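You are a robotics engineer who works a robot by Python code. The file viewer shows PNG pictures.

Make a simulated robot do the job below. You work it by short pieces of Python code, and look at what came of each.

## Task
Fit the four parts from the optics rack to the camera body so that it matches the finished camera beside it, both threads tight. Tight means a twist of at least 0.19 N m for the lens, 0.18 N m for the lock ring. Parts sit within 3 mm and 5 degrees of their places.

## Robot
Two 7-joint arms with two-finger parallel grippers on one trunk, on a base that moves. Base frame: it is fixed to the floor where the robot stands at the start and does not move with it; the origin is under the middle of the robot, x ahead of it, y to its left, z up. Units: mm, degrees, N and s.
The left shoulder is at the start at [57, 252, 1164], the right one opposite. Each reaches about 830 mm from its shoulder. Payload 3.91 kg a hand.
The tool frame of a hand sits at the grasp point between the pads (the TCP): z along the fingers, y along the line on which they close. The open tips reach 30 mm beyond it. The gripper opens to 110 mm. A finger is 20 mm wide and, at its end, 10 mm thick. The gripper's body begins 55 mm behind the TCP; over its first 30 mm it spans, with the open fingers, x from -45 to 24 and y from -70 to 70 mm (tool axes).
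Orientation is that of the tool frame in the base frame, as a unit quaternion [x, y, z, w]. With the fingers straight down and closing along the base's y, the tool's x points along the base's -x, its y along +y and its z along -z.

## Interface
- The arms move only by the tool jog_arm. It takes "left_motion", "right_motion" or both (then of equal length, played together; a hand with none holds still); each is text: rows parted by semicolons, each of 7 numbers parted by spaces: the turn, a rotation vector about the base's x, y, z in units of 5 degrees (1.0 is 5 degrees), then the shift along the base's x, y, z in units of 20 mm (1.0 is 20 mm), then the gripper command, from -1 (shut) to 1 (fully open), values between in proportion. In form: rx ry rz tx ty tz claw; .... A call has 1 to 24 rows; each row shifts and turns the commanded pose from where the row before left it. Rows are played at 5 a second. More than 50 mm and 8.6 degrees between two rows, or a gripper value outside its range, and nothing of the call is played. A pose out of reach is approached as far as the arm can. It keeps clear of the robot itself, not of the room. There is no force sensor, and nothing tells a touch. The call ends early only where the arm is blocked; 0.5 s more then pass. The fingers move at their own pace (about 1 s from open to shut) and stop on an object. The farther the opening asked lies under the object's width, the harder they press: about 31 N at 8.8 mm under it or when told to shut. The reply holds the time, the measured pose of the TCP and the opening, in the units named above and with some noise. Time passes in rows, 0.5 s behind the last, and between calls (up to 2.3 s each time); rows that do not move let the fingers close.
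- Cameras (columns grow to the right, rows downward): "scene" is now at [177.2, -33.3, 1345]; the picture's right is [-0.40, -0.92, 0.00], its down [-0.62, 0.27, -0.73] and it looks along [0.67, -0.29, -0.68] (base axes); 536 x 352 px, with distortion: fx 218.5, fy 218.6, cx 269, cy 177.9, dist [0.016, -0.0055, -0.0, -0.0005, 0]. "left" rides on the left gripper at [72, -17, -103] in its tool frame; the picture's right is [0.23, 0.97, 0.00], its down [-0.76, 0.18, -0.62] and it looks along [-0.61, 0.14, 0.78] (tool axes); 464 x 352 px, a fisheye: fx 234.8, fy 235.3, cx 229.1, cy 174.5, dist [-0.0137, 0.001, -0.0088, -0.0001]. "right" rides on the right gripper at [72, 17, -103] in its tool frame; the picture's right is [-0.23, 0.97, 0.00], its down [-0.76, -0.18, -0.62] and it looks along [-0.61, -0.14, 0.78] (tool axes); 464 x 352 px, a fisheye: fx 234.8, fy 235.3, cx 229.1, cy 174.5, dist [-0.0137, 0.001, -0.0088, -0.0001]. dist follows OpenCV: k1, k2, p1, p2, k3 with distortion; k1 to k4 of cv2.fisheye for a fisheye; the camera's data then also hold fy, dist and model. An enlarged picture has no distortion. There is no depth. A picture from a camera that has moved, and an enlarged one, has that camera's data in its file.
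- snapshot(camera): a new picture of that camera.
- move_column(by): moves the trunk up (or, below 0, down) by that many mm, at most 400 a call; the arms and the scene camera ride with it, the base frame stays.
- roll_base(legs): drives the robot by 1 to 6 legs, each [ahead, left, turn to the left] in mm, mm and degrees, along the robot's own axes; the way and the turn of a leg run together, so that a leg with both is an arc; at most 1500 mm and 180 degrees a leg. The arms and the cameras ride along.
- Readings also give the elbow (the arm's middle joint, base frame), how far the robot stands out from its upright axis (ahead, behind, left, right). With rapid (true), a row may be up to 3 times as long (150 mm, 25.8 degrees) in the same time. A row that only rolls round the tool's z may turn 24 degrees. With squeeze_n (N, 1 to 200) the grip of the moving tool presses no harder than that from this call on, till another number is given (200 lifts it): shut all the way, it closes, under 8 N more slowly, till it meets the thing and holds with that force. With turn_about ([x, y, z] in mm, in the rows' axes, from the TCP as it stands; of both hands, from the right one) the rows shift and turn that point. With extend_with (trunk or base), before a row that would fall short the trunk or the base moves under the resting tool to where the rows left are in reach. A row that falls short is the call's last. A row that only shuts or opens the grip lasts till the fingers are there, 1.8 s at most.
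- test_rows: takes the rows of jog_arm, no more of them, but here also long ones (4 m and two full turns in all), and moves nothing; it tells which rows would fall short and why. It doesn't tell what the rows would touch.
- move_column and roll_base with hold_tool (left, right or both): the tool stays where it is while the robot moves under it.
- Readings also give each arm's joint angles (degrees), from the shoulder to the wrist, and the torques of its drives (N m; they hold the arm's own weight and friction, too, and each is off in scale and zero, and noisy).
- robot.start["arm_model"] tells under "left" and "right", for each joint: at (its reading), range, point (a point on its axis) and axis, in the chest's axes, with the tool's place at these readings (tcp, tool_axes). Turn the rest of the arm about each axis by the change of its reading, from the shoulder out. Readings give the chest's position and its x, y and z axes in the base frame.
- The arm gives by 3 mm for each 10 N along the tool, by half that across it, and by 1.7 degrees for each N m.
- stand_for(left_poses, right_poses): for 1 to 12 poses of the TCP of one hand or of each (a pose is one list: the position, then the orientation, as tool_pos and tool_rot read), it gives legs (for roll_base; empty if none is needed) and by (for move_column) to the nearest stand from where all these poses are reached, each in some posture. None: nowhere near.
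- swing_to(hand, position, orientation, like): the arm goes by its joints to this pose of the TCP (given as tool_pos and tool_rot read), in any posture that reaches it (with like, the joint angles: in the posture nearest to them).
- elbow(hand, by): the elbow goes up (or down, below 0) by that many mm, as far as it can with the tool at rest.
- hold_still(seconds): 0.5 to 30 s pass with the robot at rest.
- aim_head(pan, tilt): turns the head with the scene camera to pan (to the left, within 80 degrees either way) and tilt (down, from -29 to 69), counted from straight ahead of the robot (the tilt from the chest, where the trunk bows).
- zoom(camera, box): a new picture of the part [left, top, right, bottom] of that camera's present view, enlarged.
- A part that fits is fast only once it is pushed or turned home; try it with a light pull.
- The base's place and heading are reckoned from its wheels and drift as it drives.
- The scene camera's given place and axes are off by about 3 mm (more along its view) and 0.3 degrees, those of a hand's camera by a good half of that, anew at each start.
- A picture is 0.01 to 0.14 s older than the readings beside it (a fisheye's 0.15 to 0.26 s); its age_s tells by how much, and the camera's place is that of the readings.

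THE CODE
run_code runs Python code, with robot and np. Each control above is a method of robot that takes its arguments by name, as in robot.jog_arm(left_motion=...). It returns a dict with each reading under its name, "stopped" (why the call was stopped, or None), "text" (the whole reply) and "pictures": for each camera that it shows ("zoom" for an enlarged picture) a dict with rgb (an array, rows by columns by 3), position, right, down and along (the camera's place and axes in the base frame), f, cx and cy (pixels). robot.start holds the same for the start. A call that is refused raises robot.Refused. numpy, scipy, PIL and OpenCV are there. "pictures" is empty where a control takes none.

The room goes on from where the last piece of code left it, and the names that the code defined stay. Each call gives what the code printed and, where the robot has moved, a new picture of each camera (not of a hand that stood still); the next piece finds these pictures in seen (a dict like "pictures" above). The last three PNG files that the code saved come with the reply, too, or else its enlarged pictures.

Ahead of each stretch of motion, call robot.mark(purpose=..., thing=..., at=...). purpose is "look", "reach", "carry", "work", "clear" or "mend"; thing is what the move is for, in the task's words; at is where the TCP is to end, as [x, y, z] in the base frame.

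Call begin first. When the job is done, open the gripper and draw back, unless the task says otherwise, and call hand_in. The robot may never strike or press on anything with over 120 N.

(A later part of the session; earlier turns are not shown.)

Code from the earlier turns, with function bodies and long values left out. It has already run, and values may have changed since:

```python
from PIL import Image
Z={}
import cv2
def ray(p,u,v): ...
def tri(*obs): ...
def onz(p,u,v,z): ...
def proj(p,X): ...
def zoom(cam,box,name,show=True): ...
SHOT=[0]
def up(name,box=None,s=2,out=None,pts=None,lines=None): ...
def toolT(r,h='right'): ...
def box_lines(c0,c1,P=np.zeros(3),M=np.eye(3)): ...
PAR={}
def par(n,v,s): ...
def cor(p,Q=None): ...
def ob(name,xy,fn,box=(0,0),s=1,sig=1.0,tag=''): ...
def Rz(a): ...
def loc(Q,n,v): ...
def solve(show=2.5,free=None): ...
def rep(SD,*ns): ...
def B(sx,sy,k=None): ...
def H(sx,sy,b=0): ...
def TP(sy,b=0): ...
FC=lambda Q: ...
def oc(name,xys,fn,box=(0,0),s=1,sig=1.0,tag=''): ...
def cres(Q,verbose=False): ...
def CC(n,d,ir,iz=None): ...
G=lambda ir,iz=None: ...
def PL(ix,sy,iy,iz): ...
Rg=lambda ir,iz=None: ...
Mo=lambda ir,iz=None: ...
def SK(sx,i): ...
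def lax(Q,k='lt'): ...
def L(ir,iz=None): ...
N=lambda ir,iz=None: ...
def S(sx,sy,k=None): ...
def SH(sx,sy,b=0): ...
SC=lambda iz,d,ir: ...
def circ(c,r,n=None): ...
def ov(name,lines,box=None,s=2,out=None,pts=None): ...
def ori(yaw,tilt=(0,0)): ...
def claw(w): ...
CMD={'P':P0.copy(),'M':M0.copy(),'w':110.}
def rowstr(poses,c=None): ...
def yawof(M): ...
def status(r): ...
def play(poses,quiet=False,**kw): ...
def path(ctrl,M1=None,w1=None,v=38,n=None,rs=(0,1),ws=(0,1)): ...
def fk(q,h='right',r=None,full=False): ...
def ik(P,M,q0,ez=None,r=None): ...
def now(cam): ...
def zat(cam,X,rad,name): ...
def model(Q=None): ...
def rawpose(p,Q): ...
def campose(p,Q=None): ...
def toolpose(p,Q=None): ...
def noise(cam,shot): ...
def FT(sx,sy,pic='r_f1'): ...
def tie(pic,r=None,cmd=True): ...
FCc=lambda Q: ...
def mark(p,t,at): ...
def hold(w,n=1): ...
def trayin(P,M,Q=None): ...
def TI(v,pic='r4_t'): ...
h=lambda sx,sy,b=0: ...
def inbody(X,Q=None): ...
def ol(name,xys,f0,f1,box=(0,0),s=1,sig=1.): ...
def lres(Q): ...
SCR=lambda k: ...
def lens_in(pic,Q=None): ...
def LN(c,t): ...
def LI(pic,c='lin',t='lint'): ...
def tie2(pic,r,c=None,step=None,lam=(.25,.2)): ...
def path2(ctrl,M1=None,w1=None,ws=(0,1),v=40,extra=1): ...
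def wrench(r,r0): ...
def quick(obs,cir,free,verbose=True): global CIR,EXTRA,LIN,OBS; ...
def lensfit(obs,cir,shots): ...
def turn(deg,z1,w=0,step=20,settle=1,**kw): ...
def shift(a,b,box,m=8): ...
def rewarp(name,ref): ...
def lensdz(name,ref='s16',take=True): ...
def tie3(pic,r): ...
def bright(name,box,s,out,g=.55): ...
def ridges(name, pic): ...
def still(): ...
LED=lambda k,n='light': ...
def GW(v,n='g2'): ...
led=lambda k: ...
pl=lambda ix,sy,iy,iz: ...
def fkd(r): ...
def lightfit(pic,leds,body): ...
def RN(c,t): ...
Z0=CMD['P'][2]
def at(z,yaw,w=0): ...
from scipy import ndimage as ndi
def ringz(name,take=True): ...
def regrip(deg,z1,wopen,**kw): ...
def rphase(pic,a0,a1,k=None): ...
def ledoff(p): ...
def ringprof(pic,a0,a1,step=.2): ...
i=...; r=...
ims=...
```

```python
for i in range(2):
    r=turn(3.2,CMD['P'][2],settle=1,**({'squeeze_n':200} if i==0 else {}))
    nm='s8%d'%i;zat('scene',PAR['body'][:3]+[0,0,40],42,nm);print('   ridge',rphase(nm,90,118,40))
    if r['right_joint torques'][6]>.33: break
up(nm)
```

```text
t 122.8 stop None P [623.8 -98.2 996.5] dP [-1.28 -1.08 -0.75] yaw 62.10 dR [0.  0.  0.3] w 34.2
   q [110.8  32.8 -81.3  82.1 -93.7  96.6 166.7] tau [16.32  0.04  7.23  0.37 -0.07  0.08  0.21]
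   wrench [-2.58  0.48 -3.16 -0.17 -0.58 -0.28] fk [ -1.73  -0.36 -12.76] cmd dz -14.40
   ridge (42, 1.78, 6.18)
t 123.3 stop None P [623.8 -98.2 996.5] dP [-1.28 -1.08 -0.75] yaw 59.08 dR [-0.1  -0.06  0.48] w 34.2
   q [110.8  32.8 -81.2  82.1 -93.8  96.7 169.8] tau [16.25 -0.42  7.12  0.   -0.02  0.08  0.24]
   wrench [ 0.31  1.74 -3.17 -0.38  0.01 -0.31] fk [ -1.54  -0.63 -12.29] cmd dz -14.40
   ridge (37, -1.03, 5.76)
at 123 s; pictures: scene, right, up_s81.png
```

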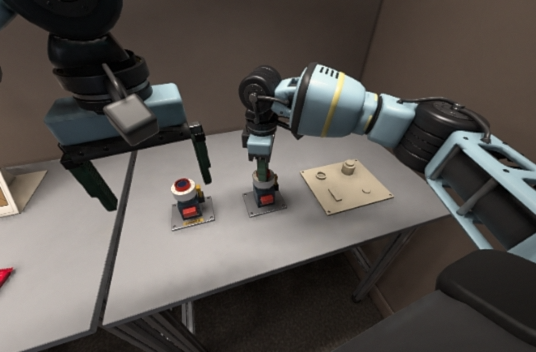

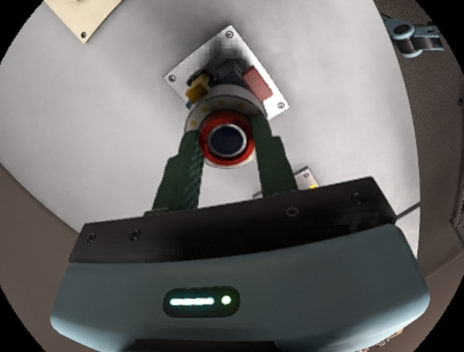

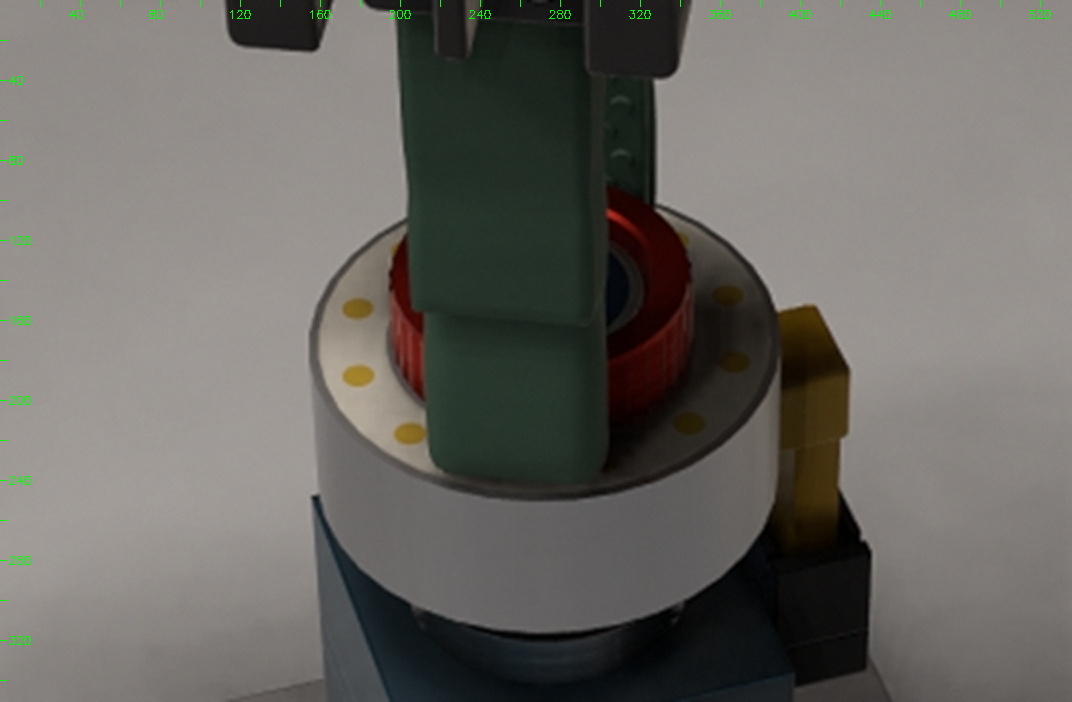

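```python
r=regrip(90,Z0-14.2,46);print(fkd(r))
zat('scene',PAR['body'][:3]+[0,0,40],42,'s90');print('   ridge',rphase('s90',115,190,40))
for i,d in enumerate((5,4,4,4,4)):
    r=turn(d,CMD['P'][2],settle=1)
    nm='s9%d'%(i+1);zat('scene',PAR['body'][:3]+[0,0,40],42,nm);print('   ridge',rphase(nm,115,185,40))
    if r['right_joint torques'][6]>=.3: break
ringz(nm,False);up(nm)
```

```text
t 126.0 stop None P [625.9 -96.1 995.9] dP [ 0.82  1.02 -1.55] yaw 148.79 dR [-0.03 -0.11  0.19] w 34.2
   q [110.9  32.8 -81.5  82.1 -93.5  96.4  80.1] tau [17.81  0.29  7.81  0.17 -0.05  0.02  0.01]
[ -1.77   0.14 -13.22]
   ridge (40, -0.23, 3.54)
t 126.6 stop None P [626.1 -96.1 995.9] dP [ 1.02  1.02 -1.55] yaw 144.11 dR [0.14 0.07 0.51] w 34.2
   q [110.8  32.7 -81.3  81.9 -93.5  96.6  84.7] tau [18.17  0.43  8.1  -0.42 -0.52 -0.14  0.21]
   wrench [ 1.4   0.17 -0.58 -0.25 -0.31 -0.28] fk [ -1.85   0.26 -12.91] cmd dz -14.20
   ridge (39, -4.43, 3.82)
t 127.1 stop None P [626.2 -96.2 995.9] dP [ 1.12  0.92 -1.55] yaw 140.23 dR [0.19 0.18 0.63] w 34.2
   q [111.9  32.8 -82.9  81.9 -92.4  95.7  88.5] tau [18.01  0.77  8.45 -0.98 -0.53 -0.12  0.26]
   wrench [ 3.35 -0.24 -0.23 -0.18  0.07 -0.33] fk [ -1.88   0.58 -13.12] cmd dz -14.20
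   ridge (38, 1.5, 3.61)
t 127.6 stop None P [626.2 -96.1 995.9] dP [ 1.12  1.02 -1.55] yaw 136.21 dR [0.15 0.06 0.61] w 34.2
   q [111.8  32.9 -82.7  82.  -92.5  95.8  92.5] tau [17.33  0.81  8.29 -0.06 -0.17 -0.05  0.28]
   wrench [-1.99 -0.86 -1.05  0.13 -0.62 -0.35] fk [ -1.7   -0.04 -12.99] cmd dz -14.20
   ridge (38, -2.44, 3.92)
t 128.1 stop None P [626.2 -96.1 995.9] dP [ 1.12  1.02 -1.55] yaw 132.61 dR [0.15 0.06 1.01] w 34.2
   q [111.7  32.9 -82.6  82.1 -92.6  95.8  96.2] tau [17.14  1.57  7.93  0.11 -0.17  0.29  0.28]
   wrench [-4.68 -2.58 -1.22  0.2  -0.91 -0.35] fk [ -1.73   0.66 -13.38] cmd dz -14.20
   ridge (40, 2.56, 3.16)
t 128.6 stop None P [626.1 -96.1 995.9] dP [ 1.02  1.02 -1.55] yaw 128.66 dR [0.15 0.05 1.06] w 34.2
   q [111.6  33.  -82.4  82.1 -92.6  95.8 100.2] tau [17.1   1.52  7.38 -0.04 -0.12  0.62  0.32]
   wrench [-3.93 -2.26 -1.22 -0.09 -0.51 -0.39] fk [ -1.72   0.11 -13.14] cmd dz -14.20
   ridge (39, -1.1, 3.12)
s95 leds 4 ring bottom over light -0.23 17 sd 0.17
at 129 s; pictures: scene, right, up_s95.png
```

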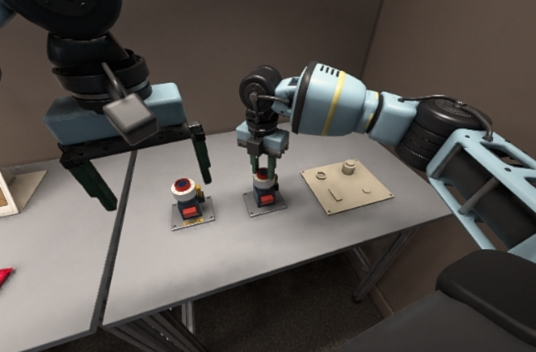

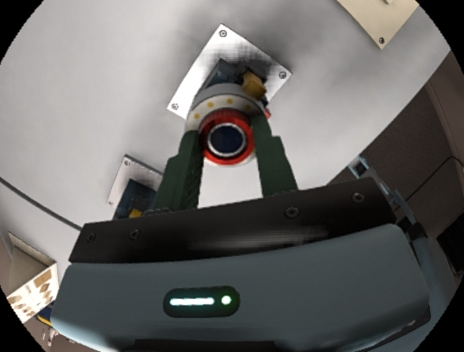

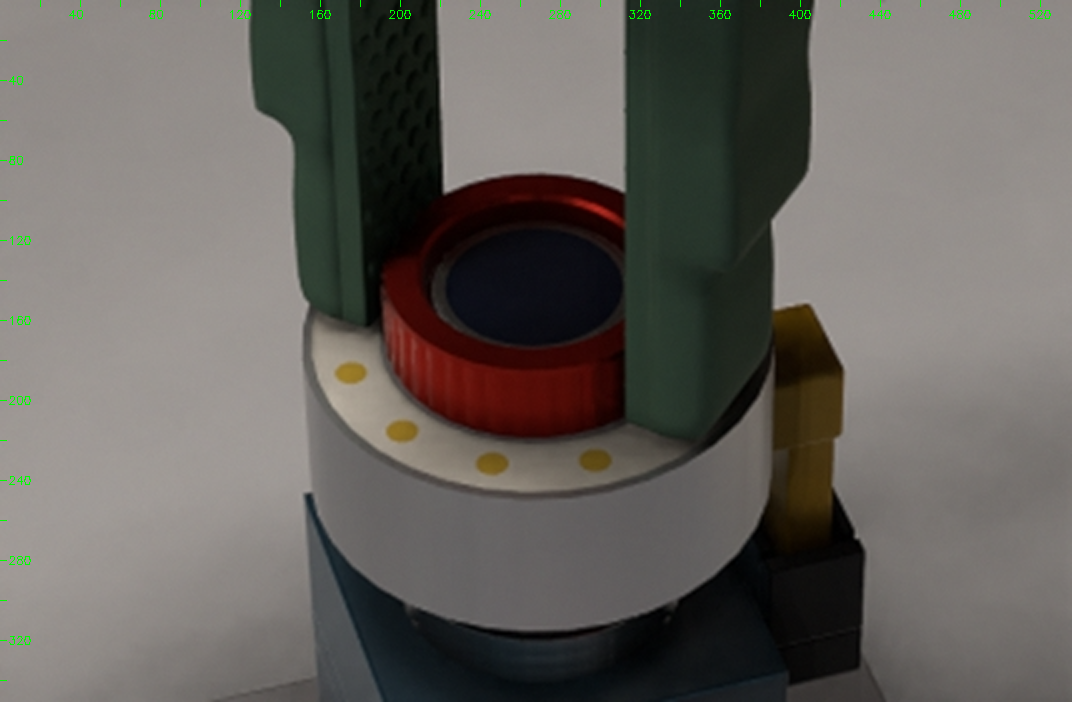

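```python
c0=CMD['P'].copy();end=np.array([590,-250,1090.])
mark('clear','lock ring',end)
r=play(hold(54),quiet=True);print(r['right_gripper_width'],r['right_joint torques'][6])
if r['right_gripper_width']>50:
    r=play(path([c0+[0,0,70],c0+[-5,-40,100],end],None,110,ws=(.1,.9)))
    for c in ('right','scene','left'): noise(c,SHOT[0])
    zat('scene',PAR['body'][:3]+[0,-3,5],66,'f_b');up('f_b')
    zat('scene',PAR['smp'][:3]+[0,-3,5],66,'f_s');up('f_s')
    zat('left',PAR['body'][:3]+[-5,-3,10],60,'f_l');up('f_l')
```

```text
54.1 0.04
t 131.2 stop None P [ 588.3 -250.5 1090.6] dP [-1.7 -0.5  0.6] yaw 127.79 dR [ 0.1  -0.05  0.19] w 110.4
   q [122.9  52.7 -81.9  87.1 -85.5 104.9  87.5] tau [14.85 -1.9   7.83 -0.17 -0.08  0.1   0.03]
at 131 s; pictures: scene, right, up_f_b.png, up_f_s.png, up_f_l.png
```

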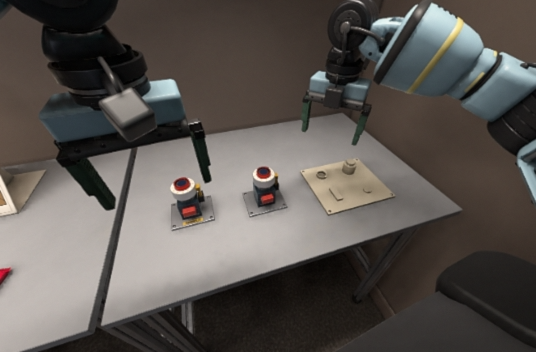

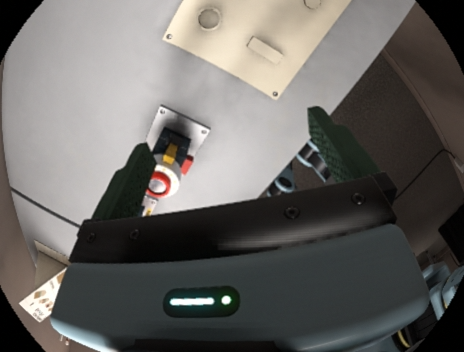

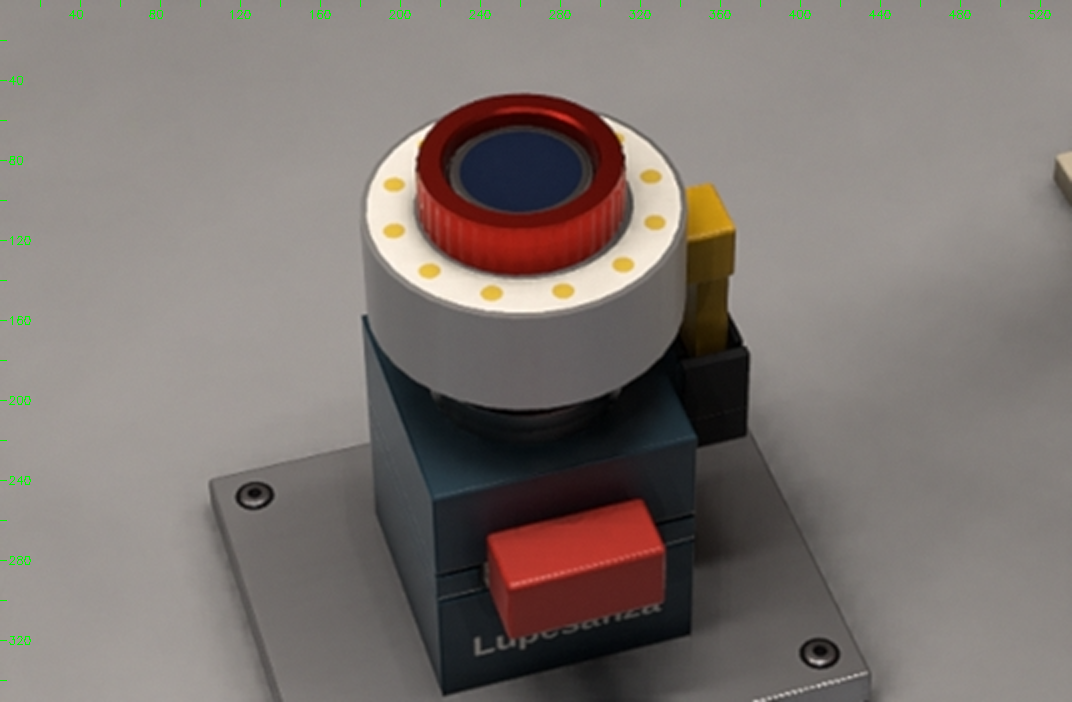

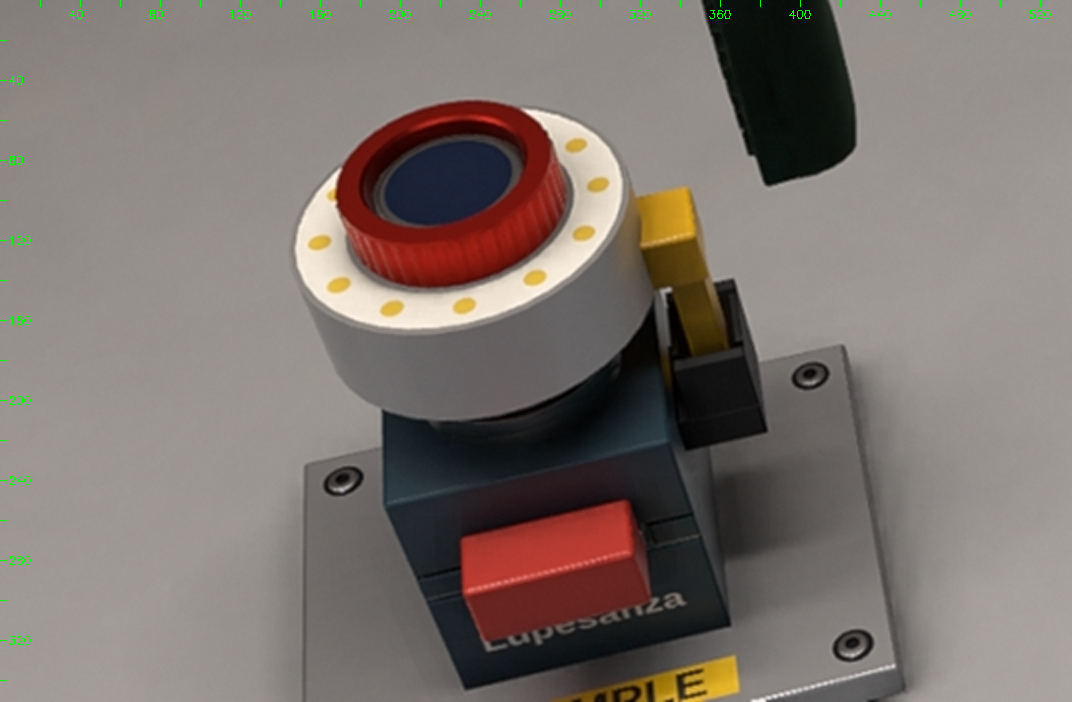

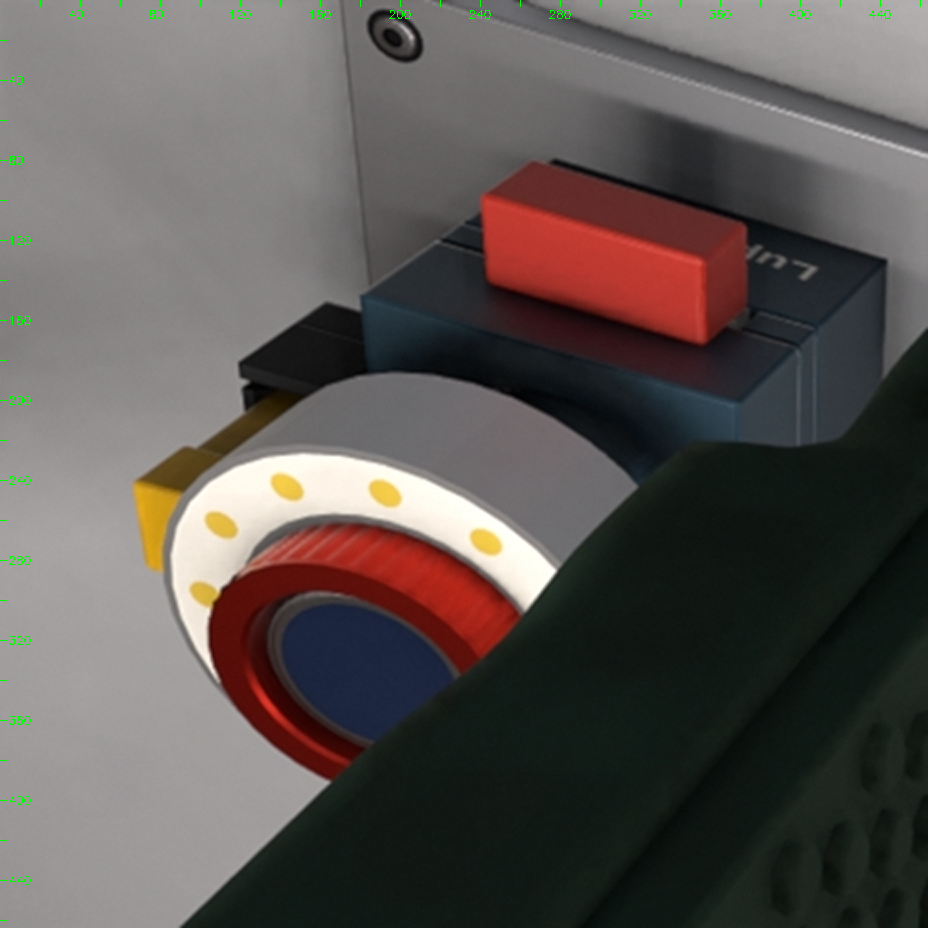

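```python
def final(pic,n,corners,leds,ring,blue,handle):
    par('fb',PAR[n],[2,2,2,.3]);par('fm',[43,53.5,50.5,-32,0],[5,5,5,5,5])
    Bc=lambda sx,sy,k=None:(lambda Q:loc(Q,'fb',[sx*Q['bd'][0],sy*Q['bd'][0],0 if k is None else -Q['bd'][k]]))
    o=[(pic,xy,Bc(*a)) for xy,a in corners]
    o+=[(pic,xy,(lambda Q,k=k:loc(Q,'fb',Rz(-90+Q['fm'][4])@led(k)(Q)+[0,0,Q['fm'][0]]))) for k,xy in leds]
    o+=[(pic,xy,(lambda Q,a=a:loc(Q,'fb',[Q['fm'][3]+a[0]*Q['td'][0],a[1]*Q['td'][1],-12.2]))) for xy,a in handle]
    c=[(pic,ring,lambda Q:(Q['fb'][:3]+[0,0,Q['fm'][1]],Q['rd'][0])),(pic,blue,lambda Q:(Q['fb'][:3]+[0,0,Q['fm'][2]],Q['ld'][0]))]
    quick(o,c,['fb','fm']);print(pic,'light top, ring top, lens top, tray x, light heading:',PAR['fm'])
final('f_b','body',[((362,317),(1,1)),((435,499),(-1,1)),((697,437),(-1,-1)),((443,694),(-1,1,1)),((691,632),(-1,-1,1))],
 [(0,(651,176)),(-1,(655,222)),(-2,(623,264)),(-3,(563,290)),(-4,(491,293)),(-5,(429,270)),(-6,(393,230)),(-7,(394,184))],[(522,93),(522,228),(417,165),(627,162)],[(521,132),(521,210),(457,172),(585,170)],[((487,535),(1,1)),((643,498),(1,-1)),((505,586),(-1,1)),((666,546),(-1,-1))])
final('f_s','smp',[((384,505),(-1,1)),((671,442),(-1,-1)),((465,689),(-1,1,1)),((731,625),(-1,-1,1))],
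 [(1,(576,145)),(0,(598,184)),(-1,(584,233)),(-2,(535,277)),(-3,(464,305)),(-4,(392,308)),(-5,(339,284)),(-6,(319,242))],[(470,100),(425,243),(336,197),(554,155)],[(463,141),(435,224),(385,194),(512,171)],[((461,538),(1,1)),((630,500),(1,-1)),((463,594),(-1,1)),((638,553),(-1,-1))])
```

```text
rms 0.7308193131986802
  big f_b  [252.25 292.75] [ 2.81 -0.15]
f_b light top, ring top, lens top, tray x, light heading: [ 42.99  53.27  50.62 -31.58   0.04]
rms 0.5575096816270629
f_s light top, ring top, lens top, tray x, light heading: [ 42.8   53.22  50.41 -32.15  -0.25]
at 131 s; pictures: none, as the robot has not moved
```

Request:
hand_in()

```text
Handed in.
```

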